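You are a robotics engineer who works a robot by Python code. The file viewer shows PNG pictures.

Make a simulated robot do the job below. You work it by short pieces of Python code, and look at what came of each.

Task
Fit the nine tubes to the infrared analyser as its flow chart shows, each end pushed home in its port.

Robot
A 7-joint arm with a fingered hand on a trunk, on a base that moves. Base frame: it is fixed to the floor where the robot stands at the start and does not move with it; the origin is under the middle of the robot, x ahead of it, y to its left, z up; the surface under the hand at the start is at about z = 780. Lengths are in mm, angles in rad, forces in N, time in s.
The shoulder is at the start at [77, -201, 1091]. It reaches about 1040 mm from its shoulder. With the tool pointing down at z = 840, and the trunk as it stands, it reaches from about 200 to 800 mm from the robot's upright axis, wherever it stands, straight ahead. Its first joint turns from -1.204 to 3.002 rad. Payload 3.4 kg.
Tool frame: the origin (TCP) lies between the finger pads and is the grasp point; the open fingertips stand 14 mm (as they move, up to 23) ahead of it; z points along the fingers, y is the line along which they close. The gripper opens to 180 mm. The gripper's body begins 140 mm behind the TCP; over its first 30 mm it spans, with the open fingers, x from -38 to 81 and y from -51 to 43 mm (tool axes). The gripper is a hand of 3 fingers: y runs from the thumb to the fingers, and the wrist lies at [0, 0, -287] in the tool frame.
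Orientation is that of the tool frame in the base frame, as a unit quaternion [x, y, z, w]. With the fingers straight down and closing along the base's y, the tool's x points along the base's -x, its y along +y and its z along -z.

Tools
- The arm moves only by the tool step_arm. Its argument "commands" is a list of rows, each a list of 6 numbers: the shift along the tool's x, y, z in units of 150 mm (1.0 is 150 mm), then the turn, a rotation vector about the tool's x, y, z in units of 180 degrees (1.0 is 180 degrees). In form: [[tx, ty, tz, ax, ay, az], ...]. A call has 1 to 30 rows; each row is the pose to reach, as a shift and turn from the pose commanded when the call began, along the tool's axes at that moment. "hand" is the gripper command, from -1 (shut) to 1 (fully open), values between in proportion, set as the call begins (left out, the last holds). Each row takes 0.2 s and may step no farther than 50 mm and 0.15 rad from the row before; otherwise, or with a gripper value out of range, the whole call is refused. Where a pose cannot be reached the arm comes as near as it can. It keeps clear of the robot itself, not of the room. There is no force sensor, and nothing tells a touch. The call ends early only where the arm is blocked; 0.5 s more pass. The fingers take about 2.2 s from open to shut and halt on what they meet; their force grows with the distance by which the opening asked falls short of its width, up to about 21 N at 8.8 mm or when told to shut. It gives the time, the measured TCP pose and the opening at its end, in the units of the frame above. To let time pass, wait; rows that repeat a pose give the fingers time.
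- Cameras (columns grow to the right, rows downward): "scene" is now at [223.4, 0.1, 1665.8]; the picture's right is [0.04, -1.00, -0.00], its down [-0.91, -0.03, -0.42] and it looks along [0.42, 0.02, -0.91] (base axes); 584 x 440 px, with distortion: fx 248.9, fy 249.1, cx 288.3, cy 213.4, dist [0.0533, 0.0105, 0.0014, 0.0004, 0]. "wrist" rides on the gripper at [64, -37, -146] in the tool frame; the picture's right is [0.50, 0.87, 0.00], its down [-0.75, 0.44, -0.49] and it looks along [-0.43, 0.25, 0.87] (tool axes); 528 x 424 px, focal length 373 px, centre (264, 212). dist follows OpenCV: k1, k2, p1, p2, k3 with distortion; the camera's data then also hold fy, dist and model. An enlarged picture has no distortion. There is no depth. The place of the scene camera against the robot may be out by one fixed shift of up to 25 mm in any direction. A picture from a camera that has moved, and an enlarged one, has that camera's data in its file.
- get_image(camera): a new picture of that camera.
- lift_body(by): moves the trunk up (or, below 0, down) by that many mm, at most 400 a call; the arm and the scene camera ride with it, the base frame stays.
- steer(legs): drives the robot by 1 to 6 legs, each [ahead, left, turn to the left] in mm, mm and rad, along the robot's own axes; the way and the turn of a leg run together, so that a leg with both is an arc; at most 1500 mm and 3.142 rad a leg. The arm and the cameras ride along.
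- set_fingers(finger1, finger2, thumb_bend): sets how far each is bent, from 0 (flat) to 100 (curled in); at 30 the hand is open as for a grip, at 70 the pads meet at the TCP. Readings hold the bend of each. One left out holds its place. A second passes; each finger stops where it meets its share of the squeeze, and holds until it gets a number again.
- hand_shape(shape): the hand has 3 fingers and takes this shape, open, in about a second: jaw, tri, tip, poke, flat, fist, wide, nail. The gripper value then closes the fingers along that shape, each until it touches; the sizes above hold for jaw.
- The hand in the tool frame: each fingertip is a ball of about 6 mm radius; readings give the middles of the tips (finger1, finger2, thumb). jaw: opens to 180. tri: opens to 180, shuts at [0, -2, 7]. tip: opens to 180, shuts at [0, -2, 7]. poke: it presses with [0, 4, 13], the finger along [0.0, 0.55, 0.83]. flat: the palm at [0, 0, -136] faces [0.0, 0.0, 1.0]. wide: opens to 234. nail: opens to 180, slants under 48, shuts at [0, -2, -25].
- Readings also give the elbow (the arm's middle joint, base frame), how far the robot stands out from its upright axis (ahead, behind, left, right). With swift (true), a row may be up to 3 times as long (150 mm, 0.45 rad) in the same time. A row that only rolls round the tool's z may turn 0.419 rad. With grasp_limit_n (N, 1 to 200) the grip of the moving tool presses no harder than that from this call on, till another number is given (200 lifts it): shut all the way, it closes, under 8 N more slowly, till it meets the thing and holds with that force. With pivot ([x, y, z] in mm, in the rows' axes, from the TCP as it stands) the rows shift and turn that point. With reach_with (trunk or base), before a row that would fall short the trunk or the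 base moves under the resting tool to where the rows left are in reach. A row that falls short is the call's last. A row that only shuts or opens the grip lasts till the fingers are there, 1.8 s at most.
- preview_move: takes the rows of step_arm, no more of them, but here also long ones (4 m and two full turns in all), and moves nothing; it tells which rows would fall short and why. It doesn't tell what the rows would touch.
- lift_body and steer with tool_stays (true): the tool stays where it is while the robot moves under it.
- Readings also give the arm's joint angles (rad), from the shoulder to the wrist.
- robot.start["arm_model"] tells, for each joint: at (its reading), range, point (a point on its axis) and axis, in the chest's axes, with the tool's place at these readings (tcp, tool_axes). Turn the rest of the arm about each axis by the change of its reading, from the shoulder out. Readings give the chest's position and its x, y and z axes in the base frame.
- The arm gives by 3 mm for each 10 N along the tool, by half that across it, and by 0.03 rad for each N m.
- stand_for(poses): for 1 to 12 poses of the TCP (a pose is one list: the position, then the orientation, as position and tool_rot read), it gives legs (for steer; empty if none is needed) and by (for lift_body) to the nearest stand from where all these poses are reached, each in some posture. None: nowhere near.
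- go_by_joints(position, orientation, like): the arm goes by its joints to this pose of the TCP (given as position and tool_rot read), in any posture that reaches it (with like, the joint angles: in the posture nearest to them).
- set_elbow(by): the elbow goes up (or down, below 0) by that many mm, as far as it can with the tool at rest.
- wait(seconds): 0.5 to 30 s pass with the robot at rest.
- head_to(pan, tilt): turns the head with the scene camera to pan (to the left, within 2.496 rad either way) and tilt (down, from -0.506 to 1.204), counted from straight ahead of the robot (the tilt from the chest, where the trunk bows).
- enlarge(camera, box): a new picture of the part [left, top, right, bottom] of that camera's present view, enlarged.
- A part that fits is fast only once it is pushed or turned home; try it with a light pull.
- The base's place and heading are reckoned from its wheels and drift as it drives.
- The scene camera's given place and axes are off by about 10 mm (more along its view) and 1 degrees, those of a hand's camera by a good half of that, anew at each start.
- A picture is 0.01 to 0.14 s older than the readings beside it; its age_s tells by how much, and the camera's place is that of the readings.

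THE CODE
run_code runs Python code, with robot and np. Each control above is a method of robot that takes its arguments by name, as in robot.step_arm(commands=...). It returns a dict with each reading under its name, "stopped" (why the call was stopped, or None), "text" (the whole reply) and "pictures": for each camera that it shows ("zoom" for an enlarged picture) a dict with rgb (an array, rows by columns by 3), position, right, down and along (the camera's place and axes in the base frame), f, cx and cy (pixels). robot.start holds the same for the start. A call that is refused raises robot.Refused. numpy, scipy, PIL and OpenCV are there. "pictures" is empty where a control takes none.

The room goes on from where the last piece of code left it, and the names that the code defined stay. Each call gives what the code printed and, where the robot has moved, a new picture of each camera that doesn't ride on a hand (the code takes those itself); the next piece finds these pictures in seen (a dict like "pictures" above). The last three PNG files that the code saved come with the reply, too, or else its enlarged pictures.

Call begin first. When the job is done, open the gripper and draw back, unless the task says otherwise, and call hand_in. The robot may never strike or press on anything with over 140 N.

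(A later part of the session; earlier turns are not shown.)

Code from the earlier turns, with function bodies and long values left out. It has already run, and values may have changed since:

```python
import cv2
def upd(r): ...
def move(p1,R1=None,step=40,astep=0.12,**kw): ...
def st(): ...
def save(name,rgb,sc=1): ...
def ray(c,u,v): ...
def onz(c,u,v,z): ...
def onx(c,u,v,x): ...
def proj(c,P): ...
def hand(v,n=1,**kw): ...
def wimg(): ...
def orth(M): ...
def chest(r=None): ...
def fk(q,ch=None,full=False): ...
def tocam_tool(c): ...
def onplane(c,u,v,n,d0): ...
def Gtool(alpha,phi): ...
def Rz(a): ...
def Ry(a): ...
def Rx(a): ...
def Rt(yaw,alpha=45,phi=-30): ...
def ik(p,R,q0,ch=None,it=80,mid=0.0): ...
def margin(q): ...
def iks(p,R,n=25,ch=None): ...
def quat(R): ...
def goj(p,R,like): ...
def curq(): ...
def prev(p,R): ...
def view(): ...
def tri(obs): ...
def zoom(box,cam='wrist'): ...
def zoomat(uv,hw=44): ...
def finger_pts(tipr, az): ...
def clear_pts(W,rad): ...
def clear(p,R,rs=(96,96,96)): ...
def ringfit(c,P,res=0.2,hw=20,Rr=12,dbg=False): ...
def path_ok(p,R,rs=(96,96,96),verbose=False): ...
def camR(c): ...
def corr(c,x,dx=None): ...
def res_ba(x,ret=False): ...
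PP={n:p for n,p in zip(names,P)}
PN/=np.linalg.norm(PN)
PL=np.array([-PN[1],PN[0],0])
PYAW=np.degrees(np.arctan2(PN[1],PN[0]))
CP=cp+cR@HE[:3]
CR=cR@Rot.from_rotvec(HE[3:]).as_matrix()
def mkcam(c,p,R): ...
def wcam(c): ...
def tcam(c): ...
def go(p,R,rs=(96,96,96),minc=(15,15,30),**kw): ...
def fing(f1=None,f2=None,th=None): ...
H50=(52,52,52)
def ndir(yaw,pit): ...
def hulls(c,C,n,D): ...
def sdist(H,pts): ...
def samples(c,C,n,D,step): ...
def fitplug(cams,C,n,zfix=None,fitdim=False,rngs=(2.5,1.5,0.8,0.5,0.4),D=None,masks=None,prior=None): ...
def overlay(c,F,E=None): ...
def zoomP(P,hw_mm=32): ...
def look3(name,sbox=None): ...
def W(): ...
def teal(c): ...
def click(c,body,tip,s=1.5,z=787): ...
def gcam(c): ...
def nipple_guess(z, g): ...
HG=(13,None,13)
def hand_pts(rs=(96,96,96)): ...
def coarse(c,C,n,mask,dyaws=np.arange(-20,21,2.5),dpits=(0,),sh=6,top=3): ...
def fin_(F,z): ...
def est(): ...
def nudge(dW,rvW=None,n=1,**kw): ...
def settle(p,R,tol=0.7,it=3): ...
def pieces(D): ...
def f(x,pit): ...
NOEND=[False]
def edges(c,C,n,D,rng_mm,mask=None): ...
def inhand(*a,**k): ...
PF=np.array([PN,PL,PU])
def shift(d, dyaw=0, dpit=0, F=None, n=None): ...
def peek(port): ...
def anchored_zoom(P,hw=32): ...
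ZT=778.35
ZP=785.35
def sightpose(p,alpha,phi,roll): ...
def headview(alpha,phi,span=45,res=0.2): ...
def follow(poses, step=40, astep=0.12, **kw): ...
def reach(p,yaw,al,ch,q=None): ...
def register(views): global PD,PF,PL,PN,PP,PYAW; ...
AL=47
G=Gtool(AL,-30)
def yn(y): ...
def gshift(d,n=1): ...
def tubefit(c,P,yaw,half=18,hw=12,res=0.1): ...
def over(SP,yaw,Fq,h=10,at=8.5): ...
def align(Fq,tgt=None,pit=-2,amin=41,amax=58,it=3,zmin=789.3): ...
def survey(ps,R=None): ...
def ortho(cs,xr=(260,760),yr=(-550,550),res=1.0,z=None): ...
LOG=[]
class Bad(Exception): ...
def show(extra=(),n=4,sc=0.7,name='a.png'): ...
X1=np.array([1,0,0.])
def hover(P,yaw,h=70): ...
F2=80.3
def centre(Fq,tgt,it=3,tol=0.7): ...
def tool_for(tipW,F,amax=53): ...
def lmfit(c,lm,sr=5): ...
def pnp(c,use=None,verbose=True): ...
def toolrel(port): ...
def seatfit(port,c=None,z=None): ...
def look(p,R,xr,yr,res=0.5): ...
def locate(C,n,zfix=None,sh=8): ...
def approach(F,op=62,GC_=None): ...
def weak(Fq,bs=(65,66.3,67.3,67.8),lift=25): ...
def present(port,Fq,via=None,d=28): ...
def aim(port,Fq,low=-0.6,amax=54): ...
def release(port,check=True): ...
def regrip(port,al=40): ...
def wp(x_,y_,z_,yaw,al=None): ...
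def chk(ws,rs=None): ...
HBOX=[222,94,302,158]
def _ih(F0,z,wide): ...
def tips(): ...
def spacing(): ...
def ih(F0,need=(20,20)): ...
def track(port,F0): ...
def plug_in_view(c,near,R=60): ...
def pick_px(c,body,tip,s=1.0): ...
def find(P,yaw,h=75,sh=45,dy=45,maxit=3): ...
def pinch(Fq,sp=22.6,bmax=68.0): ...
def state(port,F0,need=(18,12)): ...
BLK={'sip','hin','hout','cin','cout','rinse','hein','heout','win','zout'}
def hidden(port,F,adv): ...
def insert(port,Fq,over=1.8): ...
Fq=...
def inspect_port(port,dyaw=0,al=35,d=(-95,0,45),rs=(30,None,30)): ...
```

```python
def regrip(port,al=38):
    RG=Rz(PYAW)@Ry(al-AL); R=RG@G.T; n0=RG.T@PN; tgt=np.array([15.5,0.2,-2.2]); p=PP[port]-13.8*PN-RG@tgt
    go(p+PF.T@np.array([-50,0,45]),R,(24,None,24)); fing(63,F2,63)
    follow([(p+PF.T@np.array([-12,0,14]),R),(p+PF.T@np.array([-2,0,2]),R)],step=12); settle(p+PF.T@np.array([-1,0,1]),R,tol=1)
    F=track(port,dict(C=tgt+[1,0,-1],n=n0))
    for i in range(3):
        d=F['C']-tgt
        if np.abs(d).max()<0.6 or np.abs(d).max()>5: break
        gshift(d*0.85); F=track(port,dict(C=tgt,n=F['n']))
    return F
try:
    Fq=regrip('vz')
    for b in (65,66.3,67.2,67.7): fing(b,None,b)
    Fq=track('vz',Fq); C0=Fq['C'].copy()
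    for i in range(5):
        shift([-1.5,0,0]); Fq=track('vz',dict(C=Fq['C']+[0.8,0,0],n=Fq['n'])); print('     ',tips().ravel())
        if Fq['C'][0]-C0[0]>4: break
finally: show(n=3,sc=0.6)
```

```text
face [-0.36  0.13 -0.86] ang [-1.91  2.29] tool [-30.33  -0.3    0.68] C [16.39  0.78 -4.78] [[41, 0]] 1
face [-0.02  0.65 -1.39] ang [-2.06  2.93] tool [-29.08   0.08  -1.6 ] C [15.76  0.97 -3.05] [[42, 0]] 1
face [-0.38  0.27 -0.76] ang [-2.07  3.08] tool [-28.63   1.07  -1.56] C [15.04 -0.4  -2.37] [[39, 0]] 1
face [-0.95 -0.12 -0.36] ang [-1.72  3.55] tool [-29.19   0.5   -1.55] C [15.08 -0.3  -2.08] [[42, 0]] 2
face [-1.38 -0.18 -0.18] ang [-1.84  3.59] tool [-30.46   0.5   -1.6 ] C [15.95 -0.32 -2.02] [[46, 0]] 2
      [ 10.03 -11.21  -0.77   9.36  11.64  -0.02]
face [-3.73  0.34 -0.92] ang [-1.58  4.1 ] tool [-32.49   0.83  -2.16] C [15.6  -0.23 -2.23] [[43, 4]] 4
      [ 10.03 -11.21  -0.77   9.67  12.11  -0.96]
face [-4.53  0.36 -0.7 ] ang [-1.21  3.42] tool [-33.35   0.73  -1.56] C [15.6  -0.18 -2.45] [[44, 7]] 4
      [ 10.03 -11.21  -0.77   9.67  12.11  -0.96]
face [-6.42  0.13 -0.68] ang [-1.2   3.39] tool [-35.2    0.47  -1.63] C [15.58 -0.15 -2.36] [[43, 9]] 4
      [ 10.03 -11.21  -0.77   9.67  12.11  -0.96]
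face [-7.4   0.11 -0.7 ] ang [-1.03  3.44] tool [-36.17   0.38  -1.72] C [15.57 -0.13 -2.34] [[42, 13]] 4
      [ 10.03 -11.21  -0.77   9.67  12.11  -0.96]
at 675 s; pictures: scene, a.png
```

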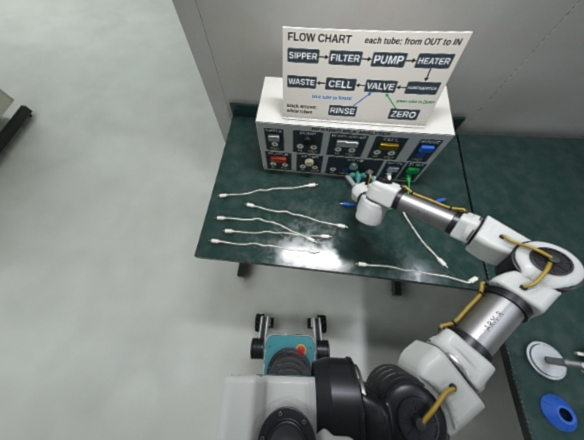

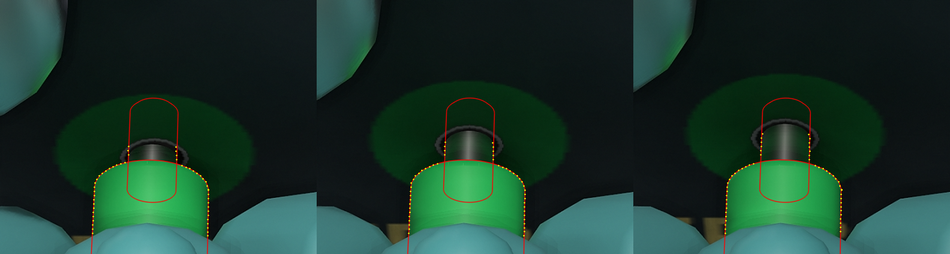

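```python
try:
    shift([-12,0,0],n=5); Fq=state('vz',Fq); Fq=aim('vz',Fq,low=-0.2); Fq=insert('vz',Fq,over=2.2); Fq=track('vz',Fq); F=release('vz')
finally: show(n=3,sc=0.7)
```

```text
ih C [15.59 -0.16 -2.31] yaw -1.6 pit -4.5 [[43, 38]] tips mid [ 9.85  0.45 -0.87] sp 23.3
   tip rel [-7.84  0.47  0.53] ang [-1.29  4.92] marks 6 [-0.21 -0.13 -0.07]
ih C [15.58 -0.16 -2.26] yaw -1.6 pit -3.4 [[43, 39]] tips mid [ 9.85  0.45 -0.87] sp 23.3
   tip rel [-12.24   0.25   0.38] ang [-0.15  1.01] marks 8 [0.13 0.06 0.52]
ih C [15.61 -0.17 -2.38] yaw -1.4 pit -2.9 [[43, 40]] tips mid [ 9.85  0.45 -0.87] sp 23.3
   tip rel [-4.28 -0.37 -0.37] ang [-0.05  1.39] marks 6 [ 0.27 -0.11 -0.05]
face [-13.16   0.23  -0.11] ang [-0.05  1.14] tool [-41.96   0.     0.85] C [15.62 -0.15 -2.4 ] [[42, 39]] 5
face [-11.49  -0.35   0.56] ang [0.01 1.07] tool [-40.18  -0.58   1.33] C [15.52 -0.17 -2.18] [[42, 30]] 4
face [-9.14  0.08 -0.13] ang [-0.02  0.47] tool [-37.93  -0.15   1.04] C [15.61 -0.16 -2.45] [[42, 20]] 4
face [-7.25 -0.41 -0.15] ang [1.04 0.31] tool [-35.78  -1.01   0.55] C [15.39 -0.03 -1.92] [[42, 13]] 4
face [-6.42 -0.44 -0.23] ang [ 1.03 -0.29] tool [-34.98  -1.05   0.7 ] C [15.41 -0.04 -2.  ] [[42, 10]] 4
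face [-4.34 -0.3  -0.15] ang [0.31 0.04] tool [-32.87  -0.66   0.57] C [15.38 -0.11 -1.88] [[42, 3]] 3
face [-3.3  -0.23 -0.19] ang [ 0.18 -0.01] tool [-31.93  -0.54   0.76] C [15.46 -0.14 -2.12] [[43, 1]] 3
face [-1.26  0.07 -0.04] ang [-0.14 -0.96] tool [-29.95  -0.13   1.44] C [15.51 -0.15 -2.42] [[42, 0]] 3
face [-0.1  -0.3  -0.02] ang [ 0.1  -0.46] tool [-28.3   -0.72   1.01] C [15.05  0.02 -2.04] [[42, 0]] 3
remaining 2.2976324428381827
   tool [-28.3   -0.72   1.01] tips [ 10.03 -11.21  -0.77   9.67  12.11  -0.96] 3
   tool [-27.54  -0.26   1.04] tips [  9.2  -11.61  -2.09   9.67  12.11  -0.96] 3
face [-0.46 -0.06 -0.11] ang [-0.26 -0.04] tool [-27.54  -0.26   1.03] C [13.91 -0.08 -2.16] [[36, 0]] 3
vz seat: face [-0.36  0.04 -0.01] ang [-0.05  0.11] [[137, 0]] marks 8
at 688 s; pictures: scene, a.png
```

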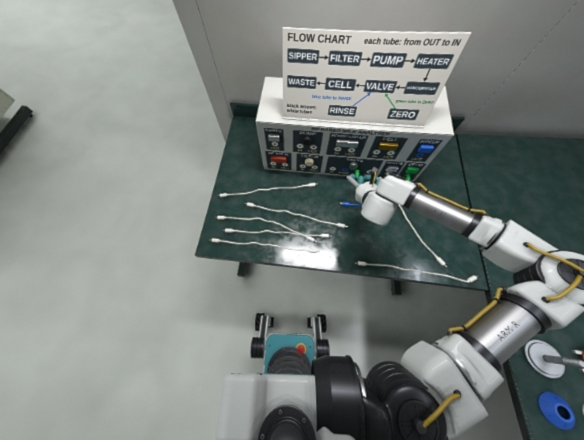

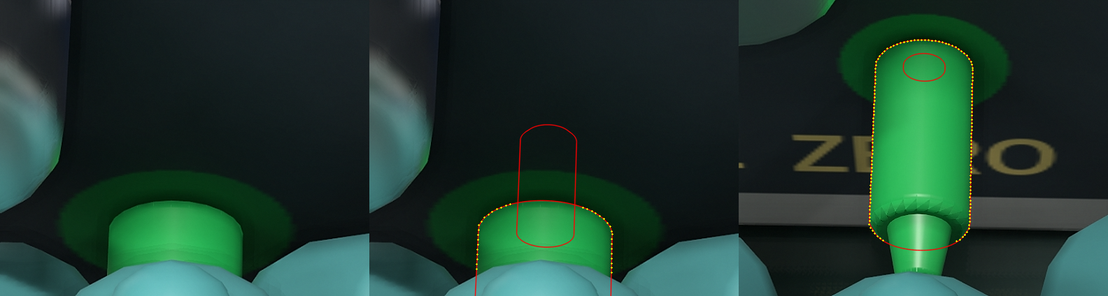

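```python
def away(port,al=47):
    fing(52,None,52); go(PP[port]+PF.T@np.array([-135,0,115]),Rt(PYAW,al),(48,None,48)); fing(None,50,None)
def grab(P,yaw,sh=25,dy=25):
    F=find(P,yaw,sh=sh,dy=dy); Fq=approach(F); Fq=pinch(Fq,sp=23.0,bmax=67.8)
    gshift([0,0,12],n=3); Fq=ih(Fq); gshift([0,0,25],n=4); return ih(Fq)
def locate(C,n,zfix=None,sh=8):
    C=np.array(C,float); z=wcam(zoomP(C,36)); m=teal(z); best=None
    for s_,C2,n2 in coarse(z,C,n,m,sh=sh,top=2):
        C2=onz(z,*proj(z,C2),C[2])
        F=fitplug([z],C2,n2,zfix=C[2],rngs=(1.2,0.7),masks=[m])
        NOEND[0]=True
        try: F=fitplug([z],F['C'],F['n'],rngs=(1.0,0.6,0.4,0.3),masks=[m])
        finally: NOEND[0]=False
        F['score']=F['inl'][0][0]+0.6*F['inl'][0][1]
        if best is None or F['score']>best['score']: best=F
    F=fin_(best,z); print('plug',F['C'],'yaw %.1f pit %.1f'%(F['yaw'],F['pit']),F['inl'])
    if abs(F['pit'])<6 and F['C'][2]<ZP+3: F['C']=onz(z,*proj(z,F['C']),ZP); F['pit']=0; F['n']=yn(F['yaw'])
    elif F['C'][2]<ZP+13*abs(F['n'][2]): F['C']=onz(z,*proj(z,F['C']),ZP+13*abs(F['n'][2]))
    return F
try:
    away('vz'); go((450,-80,950),Rt(45,50),H50)
    Fq=grab((340,-62),88)
    follow(chk([wp(420,-50,828,55),wp(520,-75,830,20)]),step=15,astep=0.08); Fq=ih(Fq)
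    Fq=present('vout',Fq); Fq=aim('vout',Fq)
finally: show([wimg()['rgb']],n=2,sc=0.8)
```

```text
plug [344.17 -58.57 784.34] yaw 86.0 pit -0.2 [[124, 39]]
ih C [17.85  0.74 -7.42] yaw -0.1 pit 0.2 [[44, 34]] tips mid [15.16  0.19  3.2 ] sp 42.4
ih C [16.98  0.36 -5.95] yaw -0.1 pit 0.2 [[43, 31]] tips mid [15.16  0.19  3.2 ] sp 42.4
  b 67.50 sp 23.1  b 67.75 sp 23.6
ih C [16.45  0.99 -5.11] yaw 0.4 pit 1.0 [[42, 29]] tips mid [10.15  0.22 -0.45] sp 23.6
ih C [15.37 -1.96 -5.71] yaw -1.1 pit 1.9 [[38, 26]] tips mid [ 8.12 -1.66 -0.97] sp 22.5
ih C [15.61 -1.97 -5.74] yaw -1.0 pit 4.6 [[39, 30]] tips mid [ 8.12 -1.66 -0.97] sp 22.5
chk [161.3   40.96 189.64  -0.     0.39]
ih C [15.8  -1.81 -6.06] yaw 1.7 pit 7.0 [[38, 38]] tips mid [ 8.12 -1.66 -0.97] sp 22.5
[ 70.28  44.51 191.29   0.     0.43]
ih C [16.12 -1.79 -6.22] yaw 2.6 pit 9.9 [[41, 33]] tips mid [ 8.12 -1.66 -0.97] sp 22.5
   tip rel [-26.04  -0.87  -0.05] ang [0.91 3.86] marks 5 [ 1.16 -0.17  0.09]
ih C [16.11 -1.69 -5.47] yaw 4.3 pit 15.4 [[41, 52]] tips mid [ 8.12 -1.66 -0.97] sp 22.5
   tip rel [-13.02   1.87   3.31] ang [1.81 8.27] marks 2 [ 1.61 -0.87  0.11]
ih C [16.71 -1.31 -6.73] yaw 7.3 pit 28.5 [[42, 54]] tips mid [ 8.34 -1.33 -0.42] sp 22.0
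   tip rel [-4.81  1.98  3.66] ang [ 4.51 21.38] marks 2 [ 1.3  -0.07 -0.2 ]
ih C [16.73 -1.28 -6.91] yaw 7.6 pit 28.8 [[41, 53]] tips mid [ 8.34 -1.33 -0.42] sp 22.0
   tip rel [-3.55  1.12  1.13] ang [ 4.72 21.77] marks 2 [0.58 0.35 0.61]
ih C [16.77 -1.28 -6.97] yaw 7.2 pit 28.9 [[42, 54]] tips mid [ 8.34 -1.33 -0.42] sp 22.0
   tip rel [-3.35 -0.03  0.43] ang [ 4.41 21.91] marks 2 [ 0.7  -0.19 -0.05]
ih C [16.83 -1.28 -7.24] yaw 7.5 pit 29.3 [[40, 50]] tips mid [ 8.34 -1.33 -0.42] sp 22.0
   tip rel [-2.3   0.05 -0.15] ang [ 4.74 22.27] marks 2 [ 1.07 -0.33  0.18]
at 721 s; pictures: scene, a.png
```

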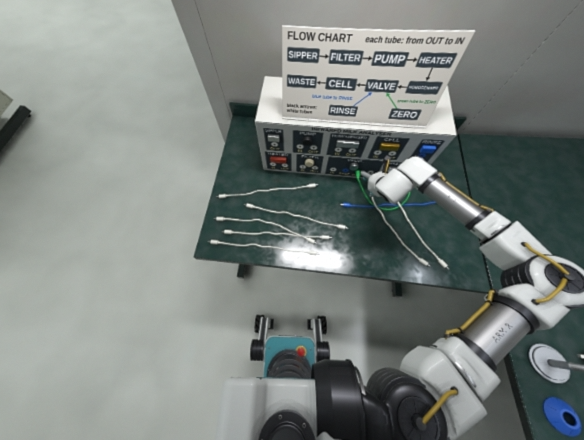

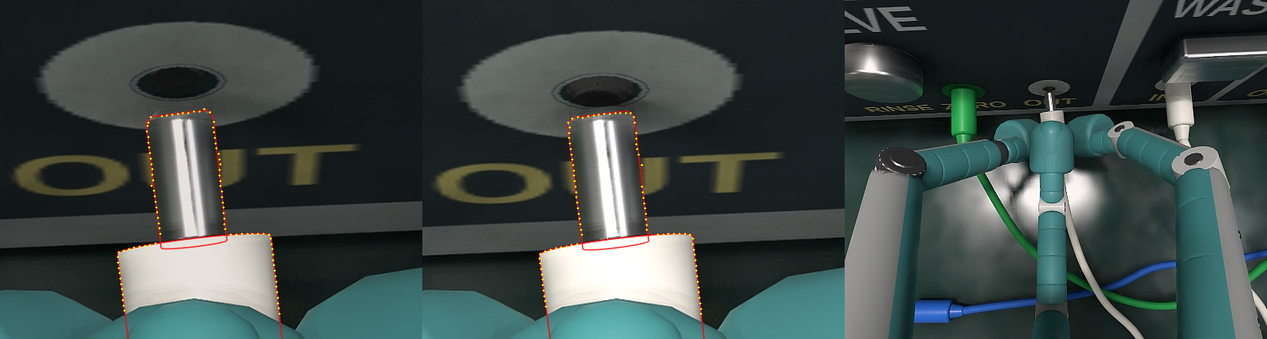

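```python
def level_in(port,Fq,depth=1.3):
    shift([depth-Fq['rel'][0],-0.5*Fq['rel'][1],0],n=3); Fq=track(port,Fq); print('   tip',Fq['rel'])
    for i in range(8):
        pit=Fq['ang'][1]
        if pit<3.5: break
        pin=Fq['C']+Fq['n']*(9.0-Fq['C'][0])/Fq['n'][0]; L=np.linalg.norm(Fq['C']+24.6*Fq['n']-pin)
        dth=min(6,pit-1); a,b=np.radians([pit,pit-dth])
        shift([np.clip(depth+0.1*(22-min(pit,22))-Fq['rel'][0],-0.5,1.0)*0.6,-0.25*L*np.radians(-Fq['ang'][0]),L*(np.sin(a)-np.sin(b))],n=2)
        n2=ndir(np.radians(Fq['yaw']),np.radians(Fq['pit']-dth)); C2=pin+n2*np.linalg.norm(Fq['C']-pin)
        Fq=track(port,dict(C=C2,n=n2)); print('   tip',Fq['rel'])
        if abs(Fq['rel'][2])>2.5 or Fq['inl'][0][0]<18: raise Bad('tip out')
    return Fq
try: Fq=level_in('vout',Fq)
finally: show(n=6,sc=0.7)
```

```text
face [-12.31  -0.66  -5.48] ang [ 4.42 20.53] tool [-38.58   0.61  -0.76] C [15.21 -1.64 -7.48] [[35, 55]] 2
   tip [-1.57  0.17 -1.44]
face [-11.7    0.23   1.64] ang [ 0.08 16.9 ] tool [-36.93   0.76   2.48] C [13.23 -0.01 -3.01] [[15, 12]] 4
   tip [-0.7   0.25  4.99]
Traceback (most recent call last):
  File "code98", line 14, in <module>
    try: Fq=level_in('vout',Fq)
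            ~~~~~~~~^^^^^^^^^^^
  File "code98", line 12, in level_in
    if abs(Fq['rel'][2])>2.5 or Fq['inl'][0][0]<18: raise Bad('tip out')
                                                    ^^^^^^^^^^^^^^^^^^^^
Bad: tip out
at 724 s; pictures: scene, a.png
```

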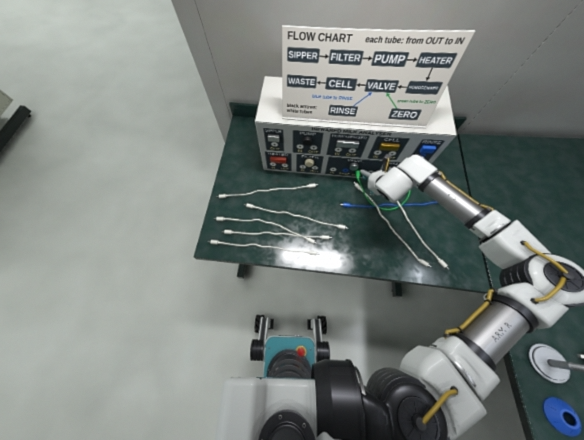

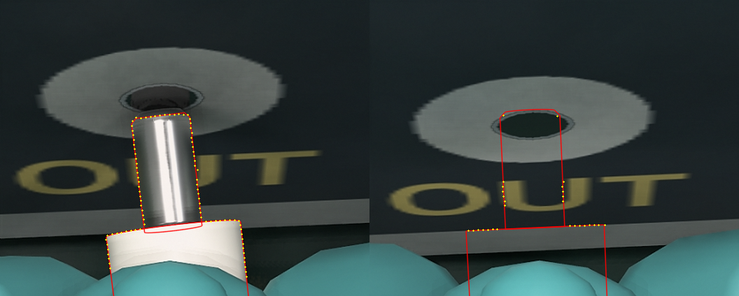

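```python
shift([-45,0,35],n=5); away('vout'); upd(robot.wait(seconds=4))
vs=survey([(540,-80,980),(420,-260,980)])
save('a.png',ortho(vs,(260,740),(-470,130),0.6)); save('b.png',vs[0]['rgb'])
```

```text
at 739 s; pictures: scene, a.png, b.png
```

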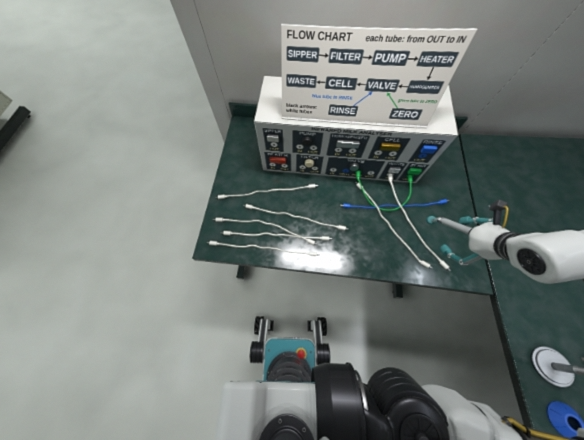

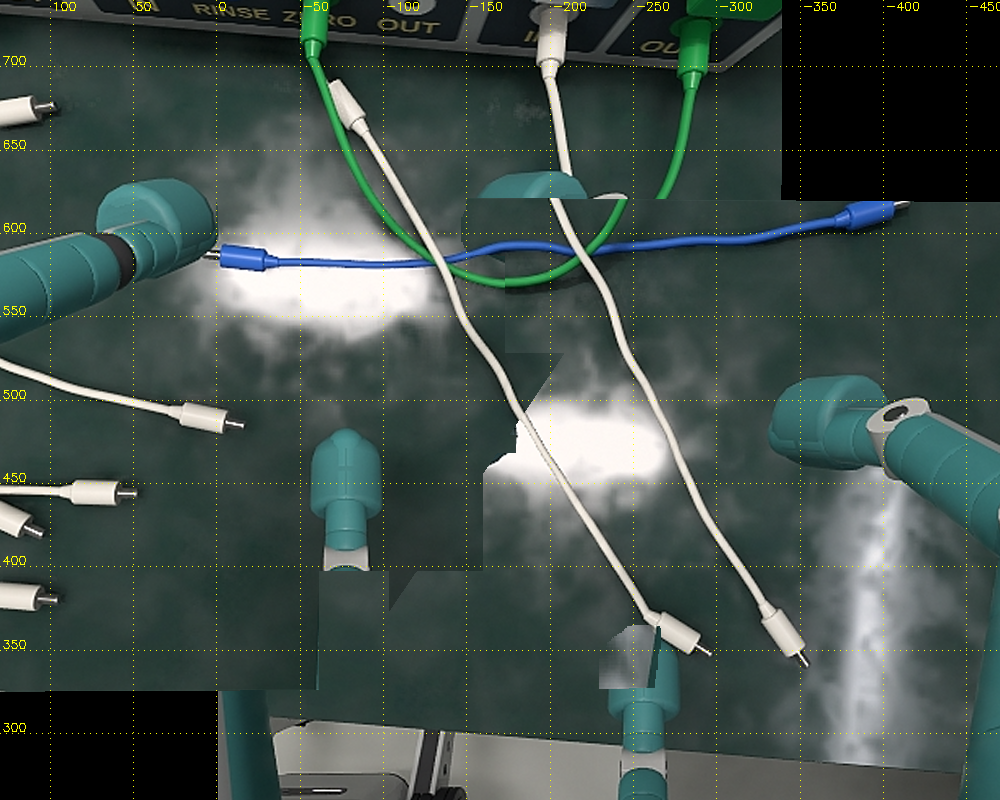

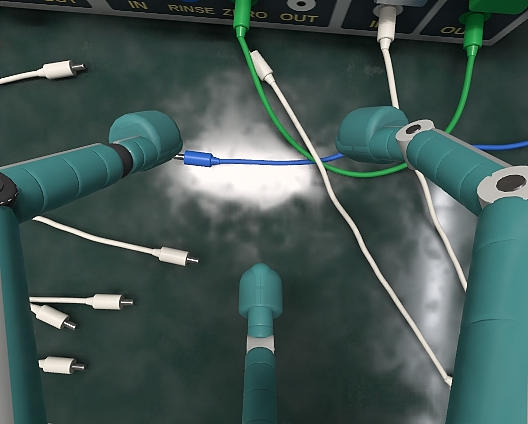

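```python
def setdown(Fq=None,wait=1.0):
    pe,Re=est(); follow([(np.array([pe[0],pe[1],797.]),Re)],step=10); nudge([0,0,792-est()[0][2]]); fing(63,None,63); upd(robot.wait(seconds=wait))
    nudge([0,0,45],n=4); fing(53,None,53); nudge([0,0,45],n=3); fing(None,50,None)
try:
    go((430,-260,930),Rt(-70,50),H50)
    Fq=grab((360,-278),-122)
    follow(chk([wp(390,-330,830,-122),wp(425,-435,815,-122)]),step=12,astep=0.08); Fq=ih(Fq)
    setdown()
    go((500,-300,980),Rt(-40,55),H50); vs=survey([(560,-130,980),(440,-340,980)])
finally: show(n=1,sc=0.5,name='b.png')
save('a.png',ortho(vs,(260,740),(-490,60),0.65))
```

```text
plug [ 362.68 -274.82  784.27] yaw -122.1 pit -0.5 [[124, 36]]
ih C [17.44 -0.94 -8.43] yaw 0.0 pit 0.3 [[41, 42]] tips mid [14.12 -0.15  3.87] sp 42.4
ih C [16.84 -0.36 -6.28] yaw 0.1 pit 0.2 [[42, 42]] tips mid [14.12 -0.15  3.87] sp 42.4
  b 67.50 sp 23.9  b 67.75 sp 22.5
ih C [15.35 -0.46 -6.12] yaw -3.8 pit 0.2 [[37, 43]] tips mid [ 9.27 -0.49 -0.79] sp 22.5
ih C [15.32 -0.52 -6.35] yaw -4.0 pit -0.2 [[37, 42]] tips mid [ 9.27 -0.49 -0.79] sp 22.5
ih C [15.43 -0.52 -6.38] yaw -4.0 pit 1.5 [[38, 40]] tips mid [ 9.27 -0.49 -0.79] sp 22.5
chk [98.39 27.96 88.31 -0.    0.06]
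ih C [18.63  1.67 -0.93] yaw -12.1 pit 46.3 [[9, 11]] tips mid [ 9.27 -0.49 -0.79] sp 22.5
Traceback (most recent call last):
  File "code100", line 8, in <module>
    follow(chk([wp(390,-330,830,-122),wp(425,-435,815,-122)]),step=12,astep=0.08); Fq=ih(Fq)
                                                                                      ~~^^^^
  File "code86", line 24, in ih
    if F['inl'][0][0]<need[0] or F['inl'][0][1]<need[1]: raise Bad('poor fit')
                                                         ^^^^^^^^^^^^^^^^^^^^^
Bad: poor fit
at 761 s; pictures: scene, b.png
```

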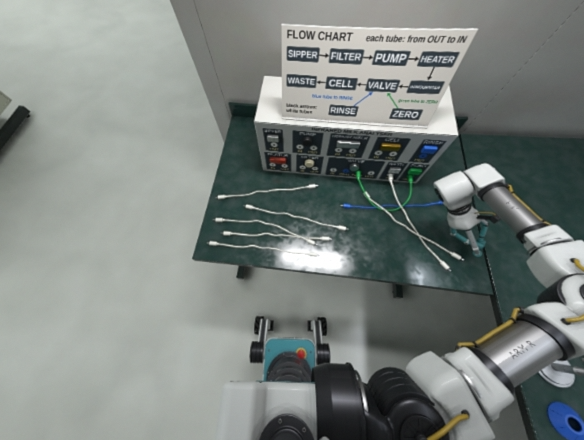

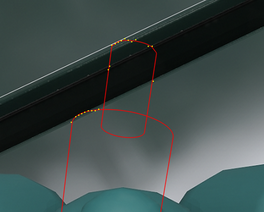

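```python
nudge([0,0,50],n=3); fing(53,None,53); nudge([0,0,40],n=3); fing(None,50,None)
go((500,-300,980),Rt(-40,55),H50); vs=survey([(570,-110,960),(440,-340,980)])
save('a.png',np.hstack([ortho(vs,(260,740),(-490,60),0.8),cv2.resize(zoomP(np.array([400,-360,ZP]),80)['rgb'],(747,600))])); save('b.png',vs[0]['rgb'],1.2)
```

```text
at 773 s; pictures: scene, a.png, b.png
```

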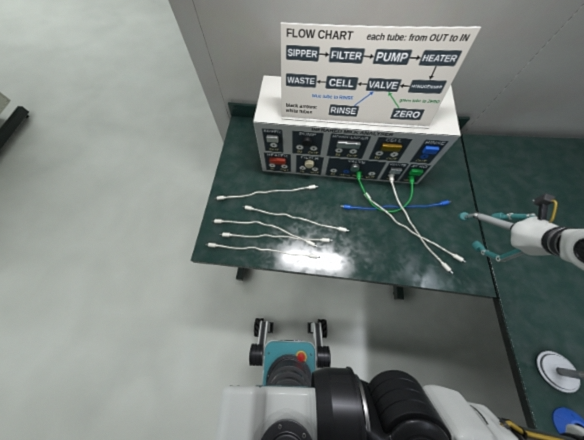

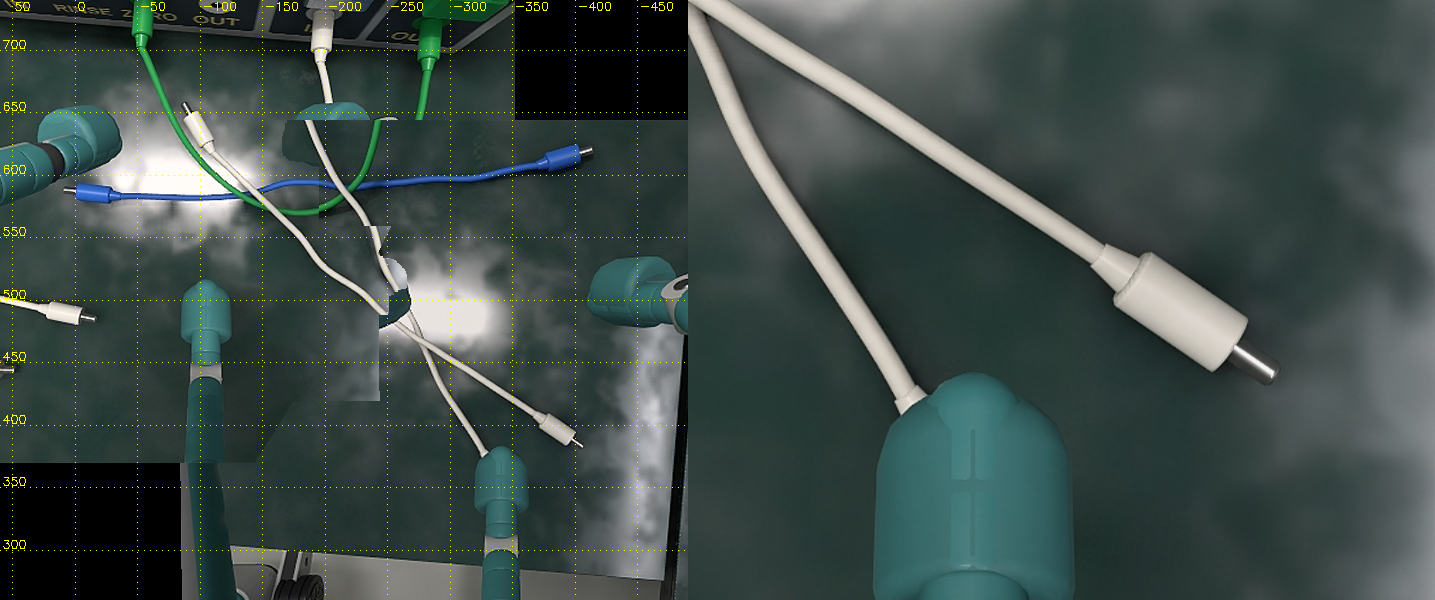

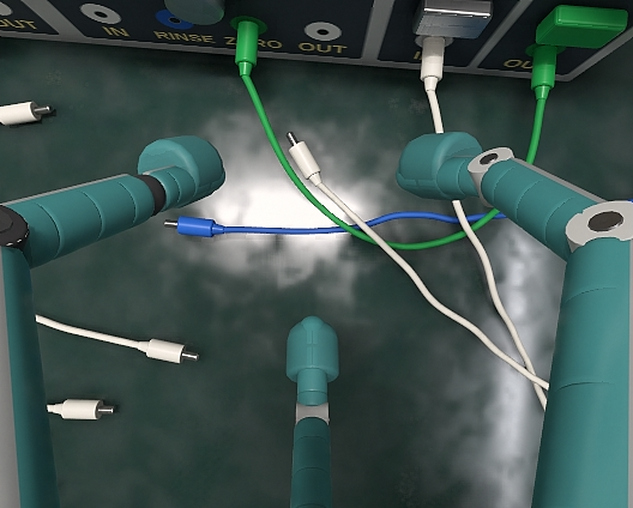

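```python
def sweep(P,yaw,dist,al=None):
    fing(60,F2,60); fing(68,None,68)
    R=Rt(yaw,al or AL); p=np.array([P[0],P[1],790.3])-9*yn(yaw)
    go(p+[0,0,45],R,HG); follow([(p+[0,0,4],R)],step=12); settle(p,R,tol=0.8)
    follow([(p-dist*yn(yaw),R)],step=8); upd(robot.wait(seconds=2)); nudge(12*yn(yaw)+[0,0,50],n=4)
    fing(50,None,50); nudge([0,0,40],n=2); fing(None,48,None); upd(robot.wait(seconds=4))
sweep((543,-192),-45,135)
vs=survey([(540,-60,970),(440,-280,980)])
save('a.png',ortho(vs,(260,740),(-490,130),0.7))
```

```text
at 801 s; pictures: scene, a.png
```

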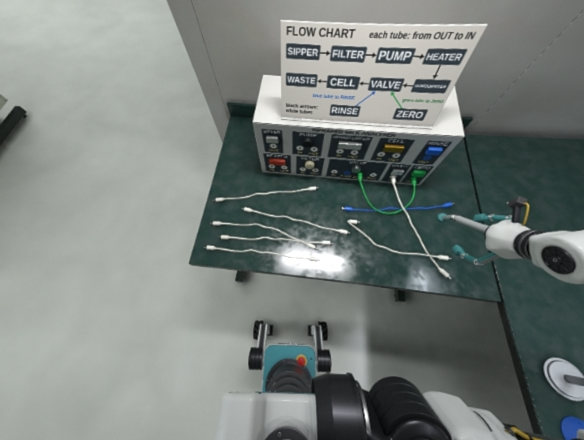

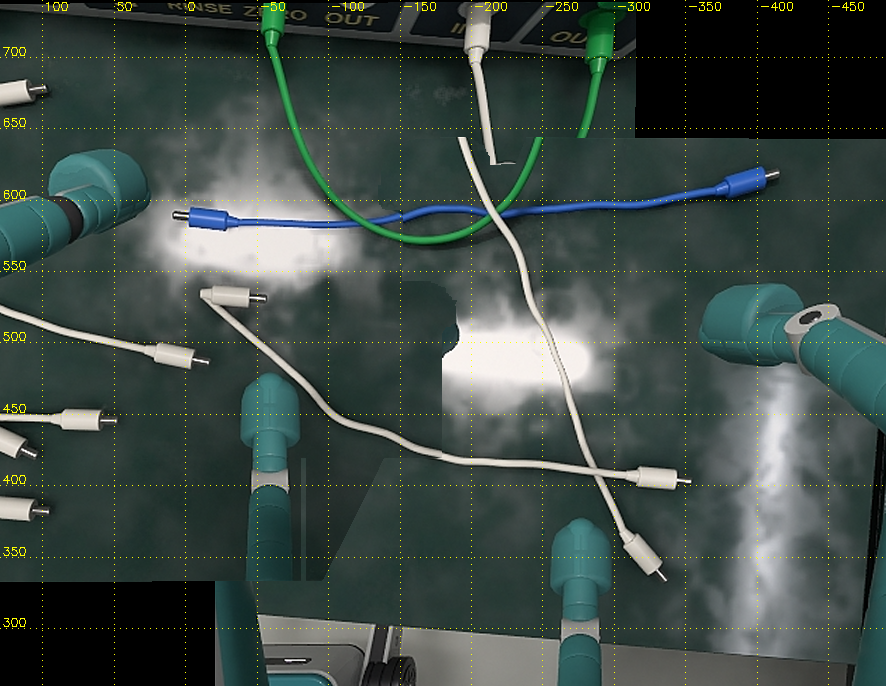

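```python
GC=np.array([15.5,0.2,-5.1])
def centre(Fq,tgt,it=4,tol=0.55):
    for i in range(it):
        d=Fq['C']-tgt
        if np.abs(d).max()>8: raise Bad('far off')
        if np.abs(d/[1.8,1.2,1]).max()<tol: break
        gshift(d*(1 if i==0 else 0.75)); Fq=ih(dict(C=tgt,n=Fq['n']))
    return Fq
def light(P,yaw,sh=25,dy=25,b=67.4):
    F=find(P,yaw,sh=sh,dy=dy); Fq=approach(F)
    for b_ in(65,66.3,b): fing(b_,None,b_)
    return ih(dict(C=Fq['C']-[0.7,0,0],n=Fq['n']))
try:
    go((430,-300,930),Rt(-60,50),H50)
    Fq=light((405,-329),-95); pe,Re=est()
    follow([(pe+[0,0,1.5],Re),(pe+[-5,-85,1.5],Re)],step=8); upd(robot.wait(seconds=2)); Fq=ih(Fq)
    fing(63,None,63); nudge([0,0,45],n=4); fing(53,None,53); nudge([0,0,45],n=3); fing(None,50,None)
    go((470,-300,980),Rt(-40,55),H50); vs=survey([(500,-100,970),(440,-320,980)])
finally: show(n=1,sc=0.4,name='b.png')
save('a.png',ortho(vs,(280,700),(-490,60),0.8))
```

```text
plug [ 406.19 -327.95  784.35] yaw -95.1 pit -8.8 [[116, 30]]
ih C [15.93 -0.52 -8.02] yaw -0.3 pit -3.5 [[32, 40]] tips mid [13.66  0.34  3.85] sp 42.4
ih C [15.71 -0.29 -5.49] yaw -0.2 pit -5.9 [[35, 34]] tips mid [13.66  0.34  3.85] sp 42.4
ih C [15.53  0.31 -6.72] yaw 1.2 pit -0.2 [[33, 41]] tips mid [ 9.58 -0.15 -1.25] sp 22.8
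ih C [ 18.53  -0.99 -12.47] yaw 0.1 pit 1.9 [[39, 19]] tips mid [10.91  0.12 -0.42] sp 22.7
Traceback (most recent call last):
  File "code103", line 17, in <module>
    follow([(pe+[0,0,1.5],Re),(pe+[-5,-85,1.5],Re)],step=8); upd(robot.wait(seconds=2)); Fq=ih(Fq)
                                                                                            ~~^^^^
  File "code86", line 24, in ih
    if F['inl'][0][0]<need[0] or F['inl'][0][1]<need[1]: raise Bad('poor fit')
                                                         ^^^^^^^^^^^^^^^^^^^^^
Bad: poor fit
at 820 s; pictures: scene, b.png
```

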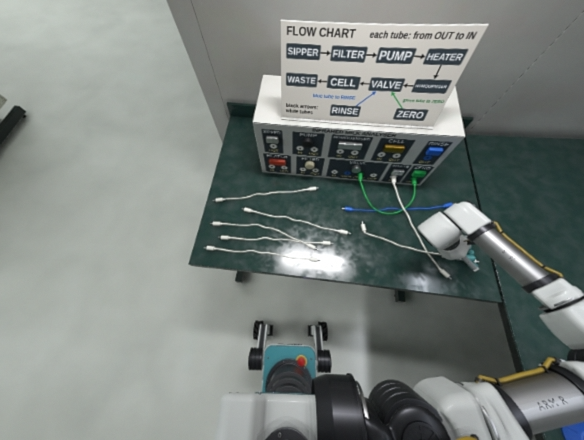

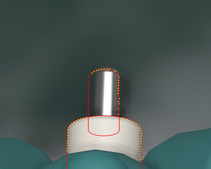

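```python
zt=gcam(zoom(HBOX)); 
Ft=fin_(_ih(dict(C=np.array([15.5,0,-6.5]),n=X1),zt,False),zt); print(Ft['C'],Ft['pit'],Ft['inl'])
fing(63,None,63); nudge([0,0,45],n=4); fing(53,None,53); nudge([0,0,45],n=3); fing(None,50,None)
go((470,-300,980),Rt(-40,55),H50); vs=survey([(500,-100,970),(440,-320,980)])
save('a.png',np.hstack([ortho(vs,(280,704),(-490,60),1.0),Ft['im']]))
```

```text
[ 18.41  -1.   -12.2 ] 1.8999091245775246 [[39, 20]]
at 832 s; pictures: scene, a.png
```

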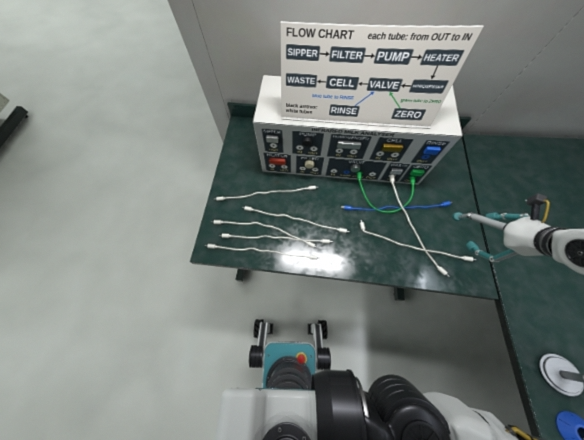

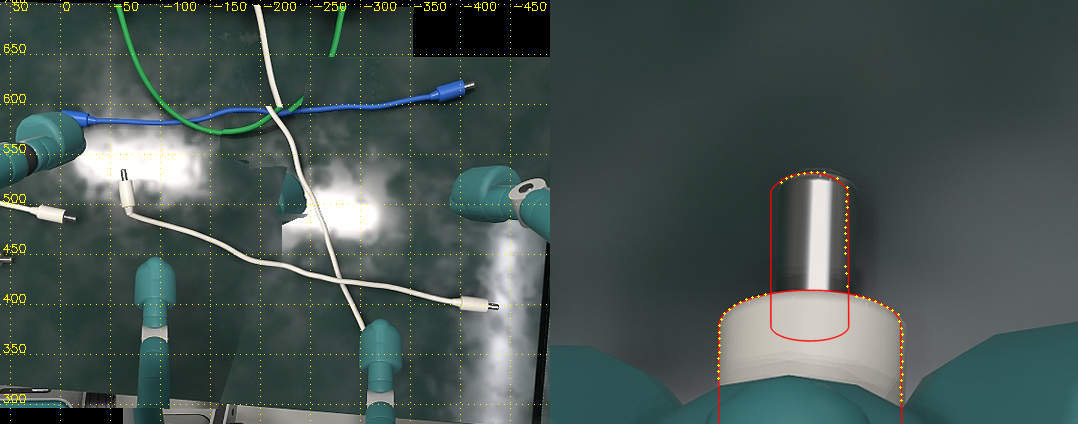

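```python
def atz(Fq,zw):
    pe,Re=est(); RG=Re@G; o=pe+Re@CP; Cw=pe+RG@Fq['C']; Cw=o+(Cw-o)*(zw-o[2])/(Cw[2]-o[2]); return RG.T@(Cw-pe)
def centre(Fq,tgt,zw=None,it=4,tol=0.6):
    zw=ZP if zw is None else zw
    for i in range(it):
        d=atz(Fq,zw)-tgt
        if np.abs(d).max()>8: raise Bad('far off')
        if np.abs(d/[1.8,1.2,1]).max()<tol: break
        d=d*(1 if i==0 else 0.7); gshift(d); Fq=ih(dict(C=Fq['C']-d,n=Fq['n']),need=(20,8))
    print('  centred',atz(Fq,zw)); return Fq
def approach(F,op=62):
    RG=Rz(F['yaw']); R=RG@G.T; p=F['C']-RG@GC; n0=RG.T@F['n']
    fing(op,F2,op)
    ok=path_ok(p+[0,0,30],R,HG); assert ok[0]>8 and ok[2]>15 and ok[3]<3,ok
    follow([(p+[0,0,30],R)],step=25); follow([(p+[0,0,4],R)],step=10); settle(p+[0,0,1.5],R,tol=1.2,it=2)
    return centre(ih(dict(C=GC-[0,0,1.5],n=n0),need=(20,8)),GC,F['C'][2])
def light(P,yaw,sh=25,dy=25,b=67.4,sup=None):
    F=find(P,yaw,sh=sh,dy=dy); Fq=approach(F)
    for b_ in(65,66.3,b): fing(b_,None,b_)
    return ih(dict(C=Fq['C']-[0.7,0,0],n=Fq['n']),need=(20,8))
def support(P,yaw,hyaw,half=12,h=85):
    p,R=hover(P,hyaw,h); go(p,R,(52,63,52),minc=(8,5,20)); z=wcam(zoomP(np.array([P[0],P[1],ZP]),40)); return tubefit(z,P,yaw,half=half)
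def reseat(Fq,SP,hyaw,via=(),lift=12):
    C=np.array([Fq['C'][0],Fq['C'][1],-5.3]); RG=Rz(hyaw); R=RG@G.T
    pt=C+np.array([1,Fq['n'][1],0])*(-5.5); p=np.array([SP[0],SP[1],ZT+12])-RG@pt
    pe,Re=est(); follow(chk([(pe+[0,0,lift],Re)]+list(via)+[(p+[0,0,max(lift-4,6)],R)]),step=8,astep=0.06)
    settle(p+[0,0,4],R,tol=0.7); Fq=ih(Fq,need=(20,8)); nudge(p-[0,0,1.3]-est()[0])
    fing(65.8,None,65.8); Fq=ih(dict(C=Fq['C']+[0,0,1],n=Fq['n']),need=(20,8))
    for i in range(3):
        pe=est()[0]; C=atz(Fq,ZT+12.3); d=np.array([np.clip(C[0]-15.3,-2,2),np.clip((C[1]-0.2)*0.7,-2,2),790.3-pe[2]])
        if np.abs(d/[2,2,1]).max()<0.6: break
        gshift(d); Fq=ih(dict(C=Fq['C']-d,n=Fq['n']),need=(20,8))
    print('  tcp z',est()[0][2],'plug at rest height',atz(Fq,ZT+12.3)); return Fq
def firm(Fq):
    for b in (66.5,67.3,68): fing(b,None,b)
    Fq=ih(Fq,need=(20,8)); gshift([0,0,25],n=4); return ih(Fq,need=(20,8))
try:
    SP,SY=support((584,-60),-92,10)
    Fq=light((510,-66),8); Fq=reseat(Fq,SP,SY+180-45)
finally: show([wimg()['rgb']],n=2,sc=0.8)
```

```text
tube [584.79 -60.03 780.85] yaw -93.1 dia 5.0 inl 0.80
plug [510.88 -67.07 784.34] yaw 8.2 pit 0.8 [[117, 34]]
ih C [15.76  0.   -6.67] yaw 0.0 pit 0.3 [[37, 30]] tips mid [13.65 -0.44  2.61] sp 40.8
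ih C [15.42 -0.11 -6.34] yaw 0.1 pit 0.2 [[36, 30]] tips mid [13.65 -0.44  2.61] sp 40.8
ih C [15.71 -0.04 -4.89] yaw 0.1 pit 0.3 [[39, 30]] tips mid [13.65 -0.44  2.61] sp 40.8
  centred [15.68 -0.04 -4.81]
ih C [15.03  0.13 -5.41] yaw -0.5 pit 0.4 [[37, 30]] tips mid [ 8.71 -0.19 -0.36] sp 23.2
chk [ 87.72   6.84 156.7   -0.     0.2 ]
ih C [14.71  0.26 -6.79] yaw -2.2 pit -0.3 [[32, 42]] tips mid [ 8.93  0.39 -1.04] sp 22.1
ih C [16.79 -2.62 -8.98] yaw 15.5 pit -9.9 [[34, 34]] tips mid [11.24  0.13  1.26] sp 31.2
ih C [16.98 -1.28 -5.57] yaw 17.7 pit -0.1 [[41, 36]] tips mid [11.24  0.13  1.26] sp 31.2
  tcp z 790.6243128223158 plug at rest height [14.85 -1.33  0.03]
at 854 s; pictures: scene, a.png
```

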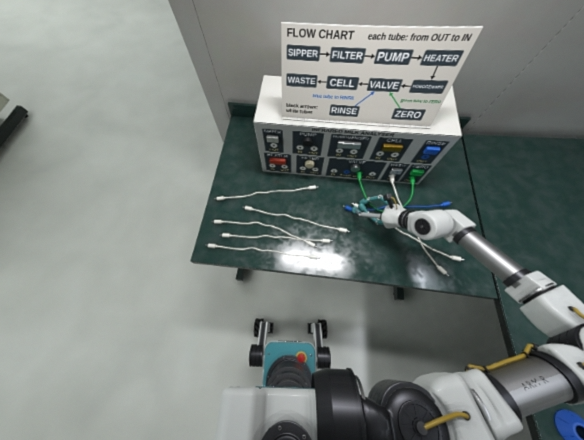

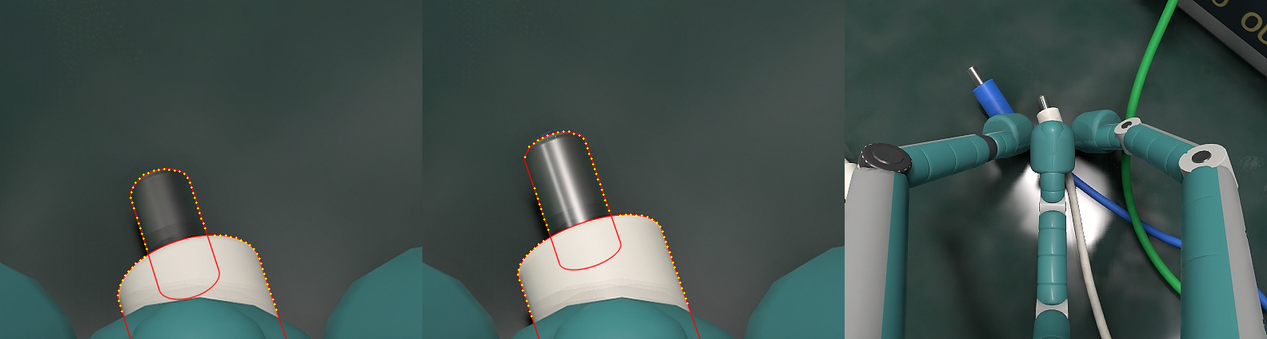

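```python
fing(63,None,63); nudge([0,0,45],n=4); fing(53,None,53); nudge([0,0,40],n=3); fing(None,50,None); upd(robot.wait(seconds=3))
c,im=look((560,-80,900),Rt(35,52),(500,680),(-170,40),0.36); save('a.png',im)
```

```text
at 864 s; pictures: scene, a.png
```

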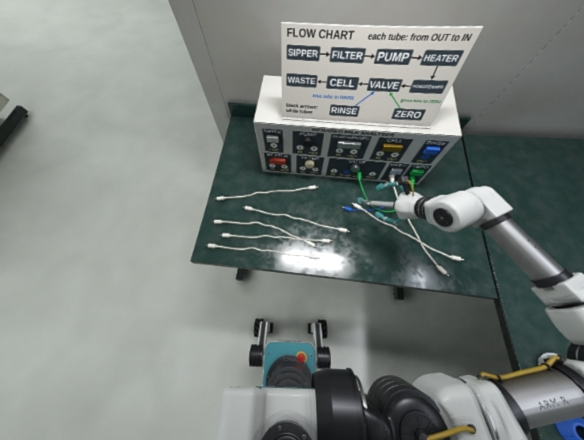

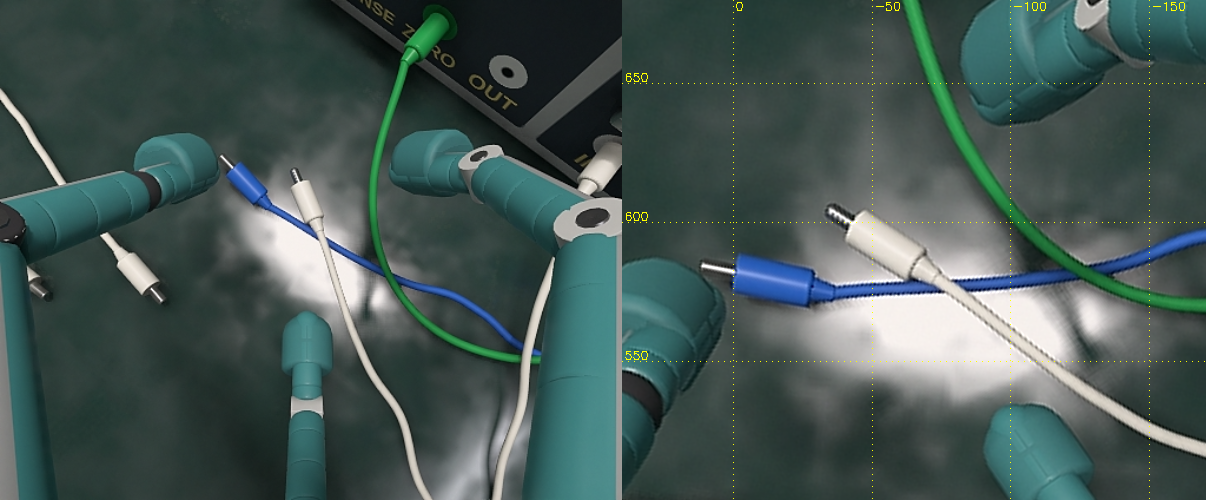

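```python
sweep((603,8),0,62)
c,im=look((560,-60,900),Rt(20,52),(490,680),(-170,60),0.38); save('a.png',im)
```

```text
at 886 s; pictures: scene, a.png
```

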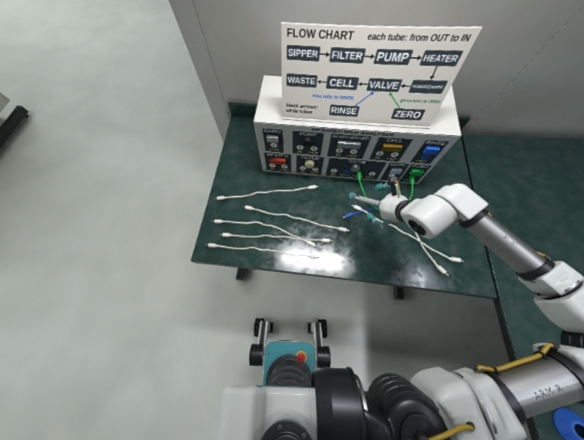

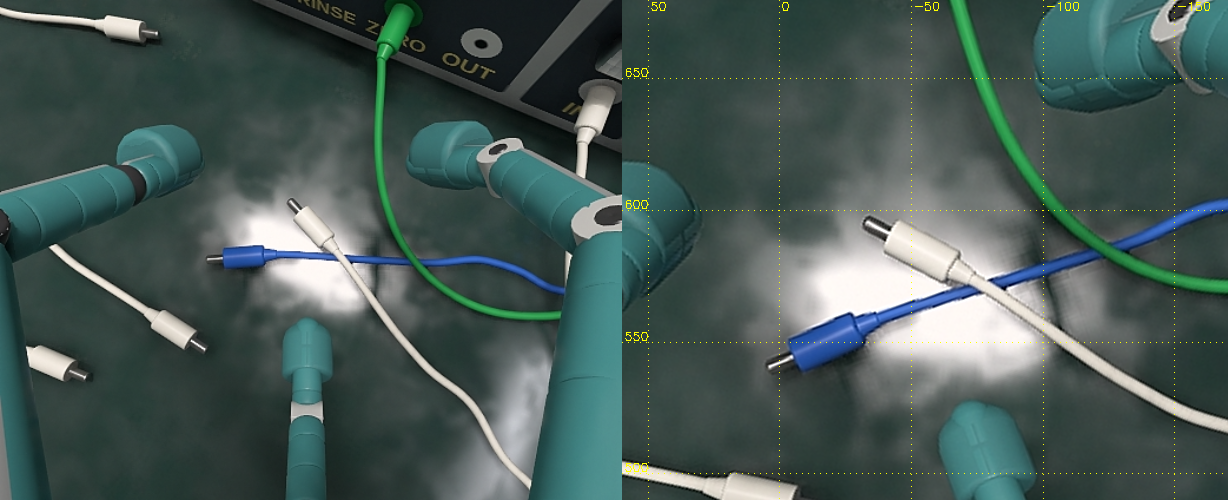

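```python
try:
    SP,SY=support((506,75),-106,30)
    Fq=light((585,-54),64,sh=12,dy=15)
    gshift([0,0,12],n=4); Fq=ih(Fq,need=(20,8))
finally: show([wimg()['rgb']],n=2,sc=0.8)
```

```text
tube [506.57  74.84 780.85] yaw -99.8 dia 4.8 inl 1.00
plug [585.28 -53.64 782.98] yaw 61.8 pit -0.1 [[103, 42]]
ih C [15.35 -0.74 -6.36] yaw -0.4 pit -1.6 [[38, 29]] tips mid [13.1   0.46  3.26] sp 42.1
ih C [15.49 -0.79 -5.86] yaw -0.5 pit -1.7 [[41, 26]] tips mid [13.1   0.46  3.26] sp 42.1
ih C [15.77  0.1  -5.08] yaw -0.8 pit -1.1 [[42, 25]] tips mid [13.1   0.46  3.26] sp 42.1
  centred [15.85  0.11 -5.31]
ih C [14.48 -0.2  -6.43] yaw 3.4 pit -0.1 [[34, 26]] tips mid [ 9.44 -0.85 -0.77] sp 22.0
ih C [14.47  0.04 -6.36] yaw 2.7 pit 1.8 [[35, 41]] tips mid [10.16 -0.33 -1.26] sp 20.9
at 901 s; pictures: scene, a.png
```

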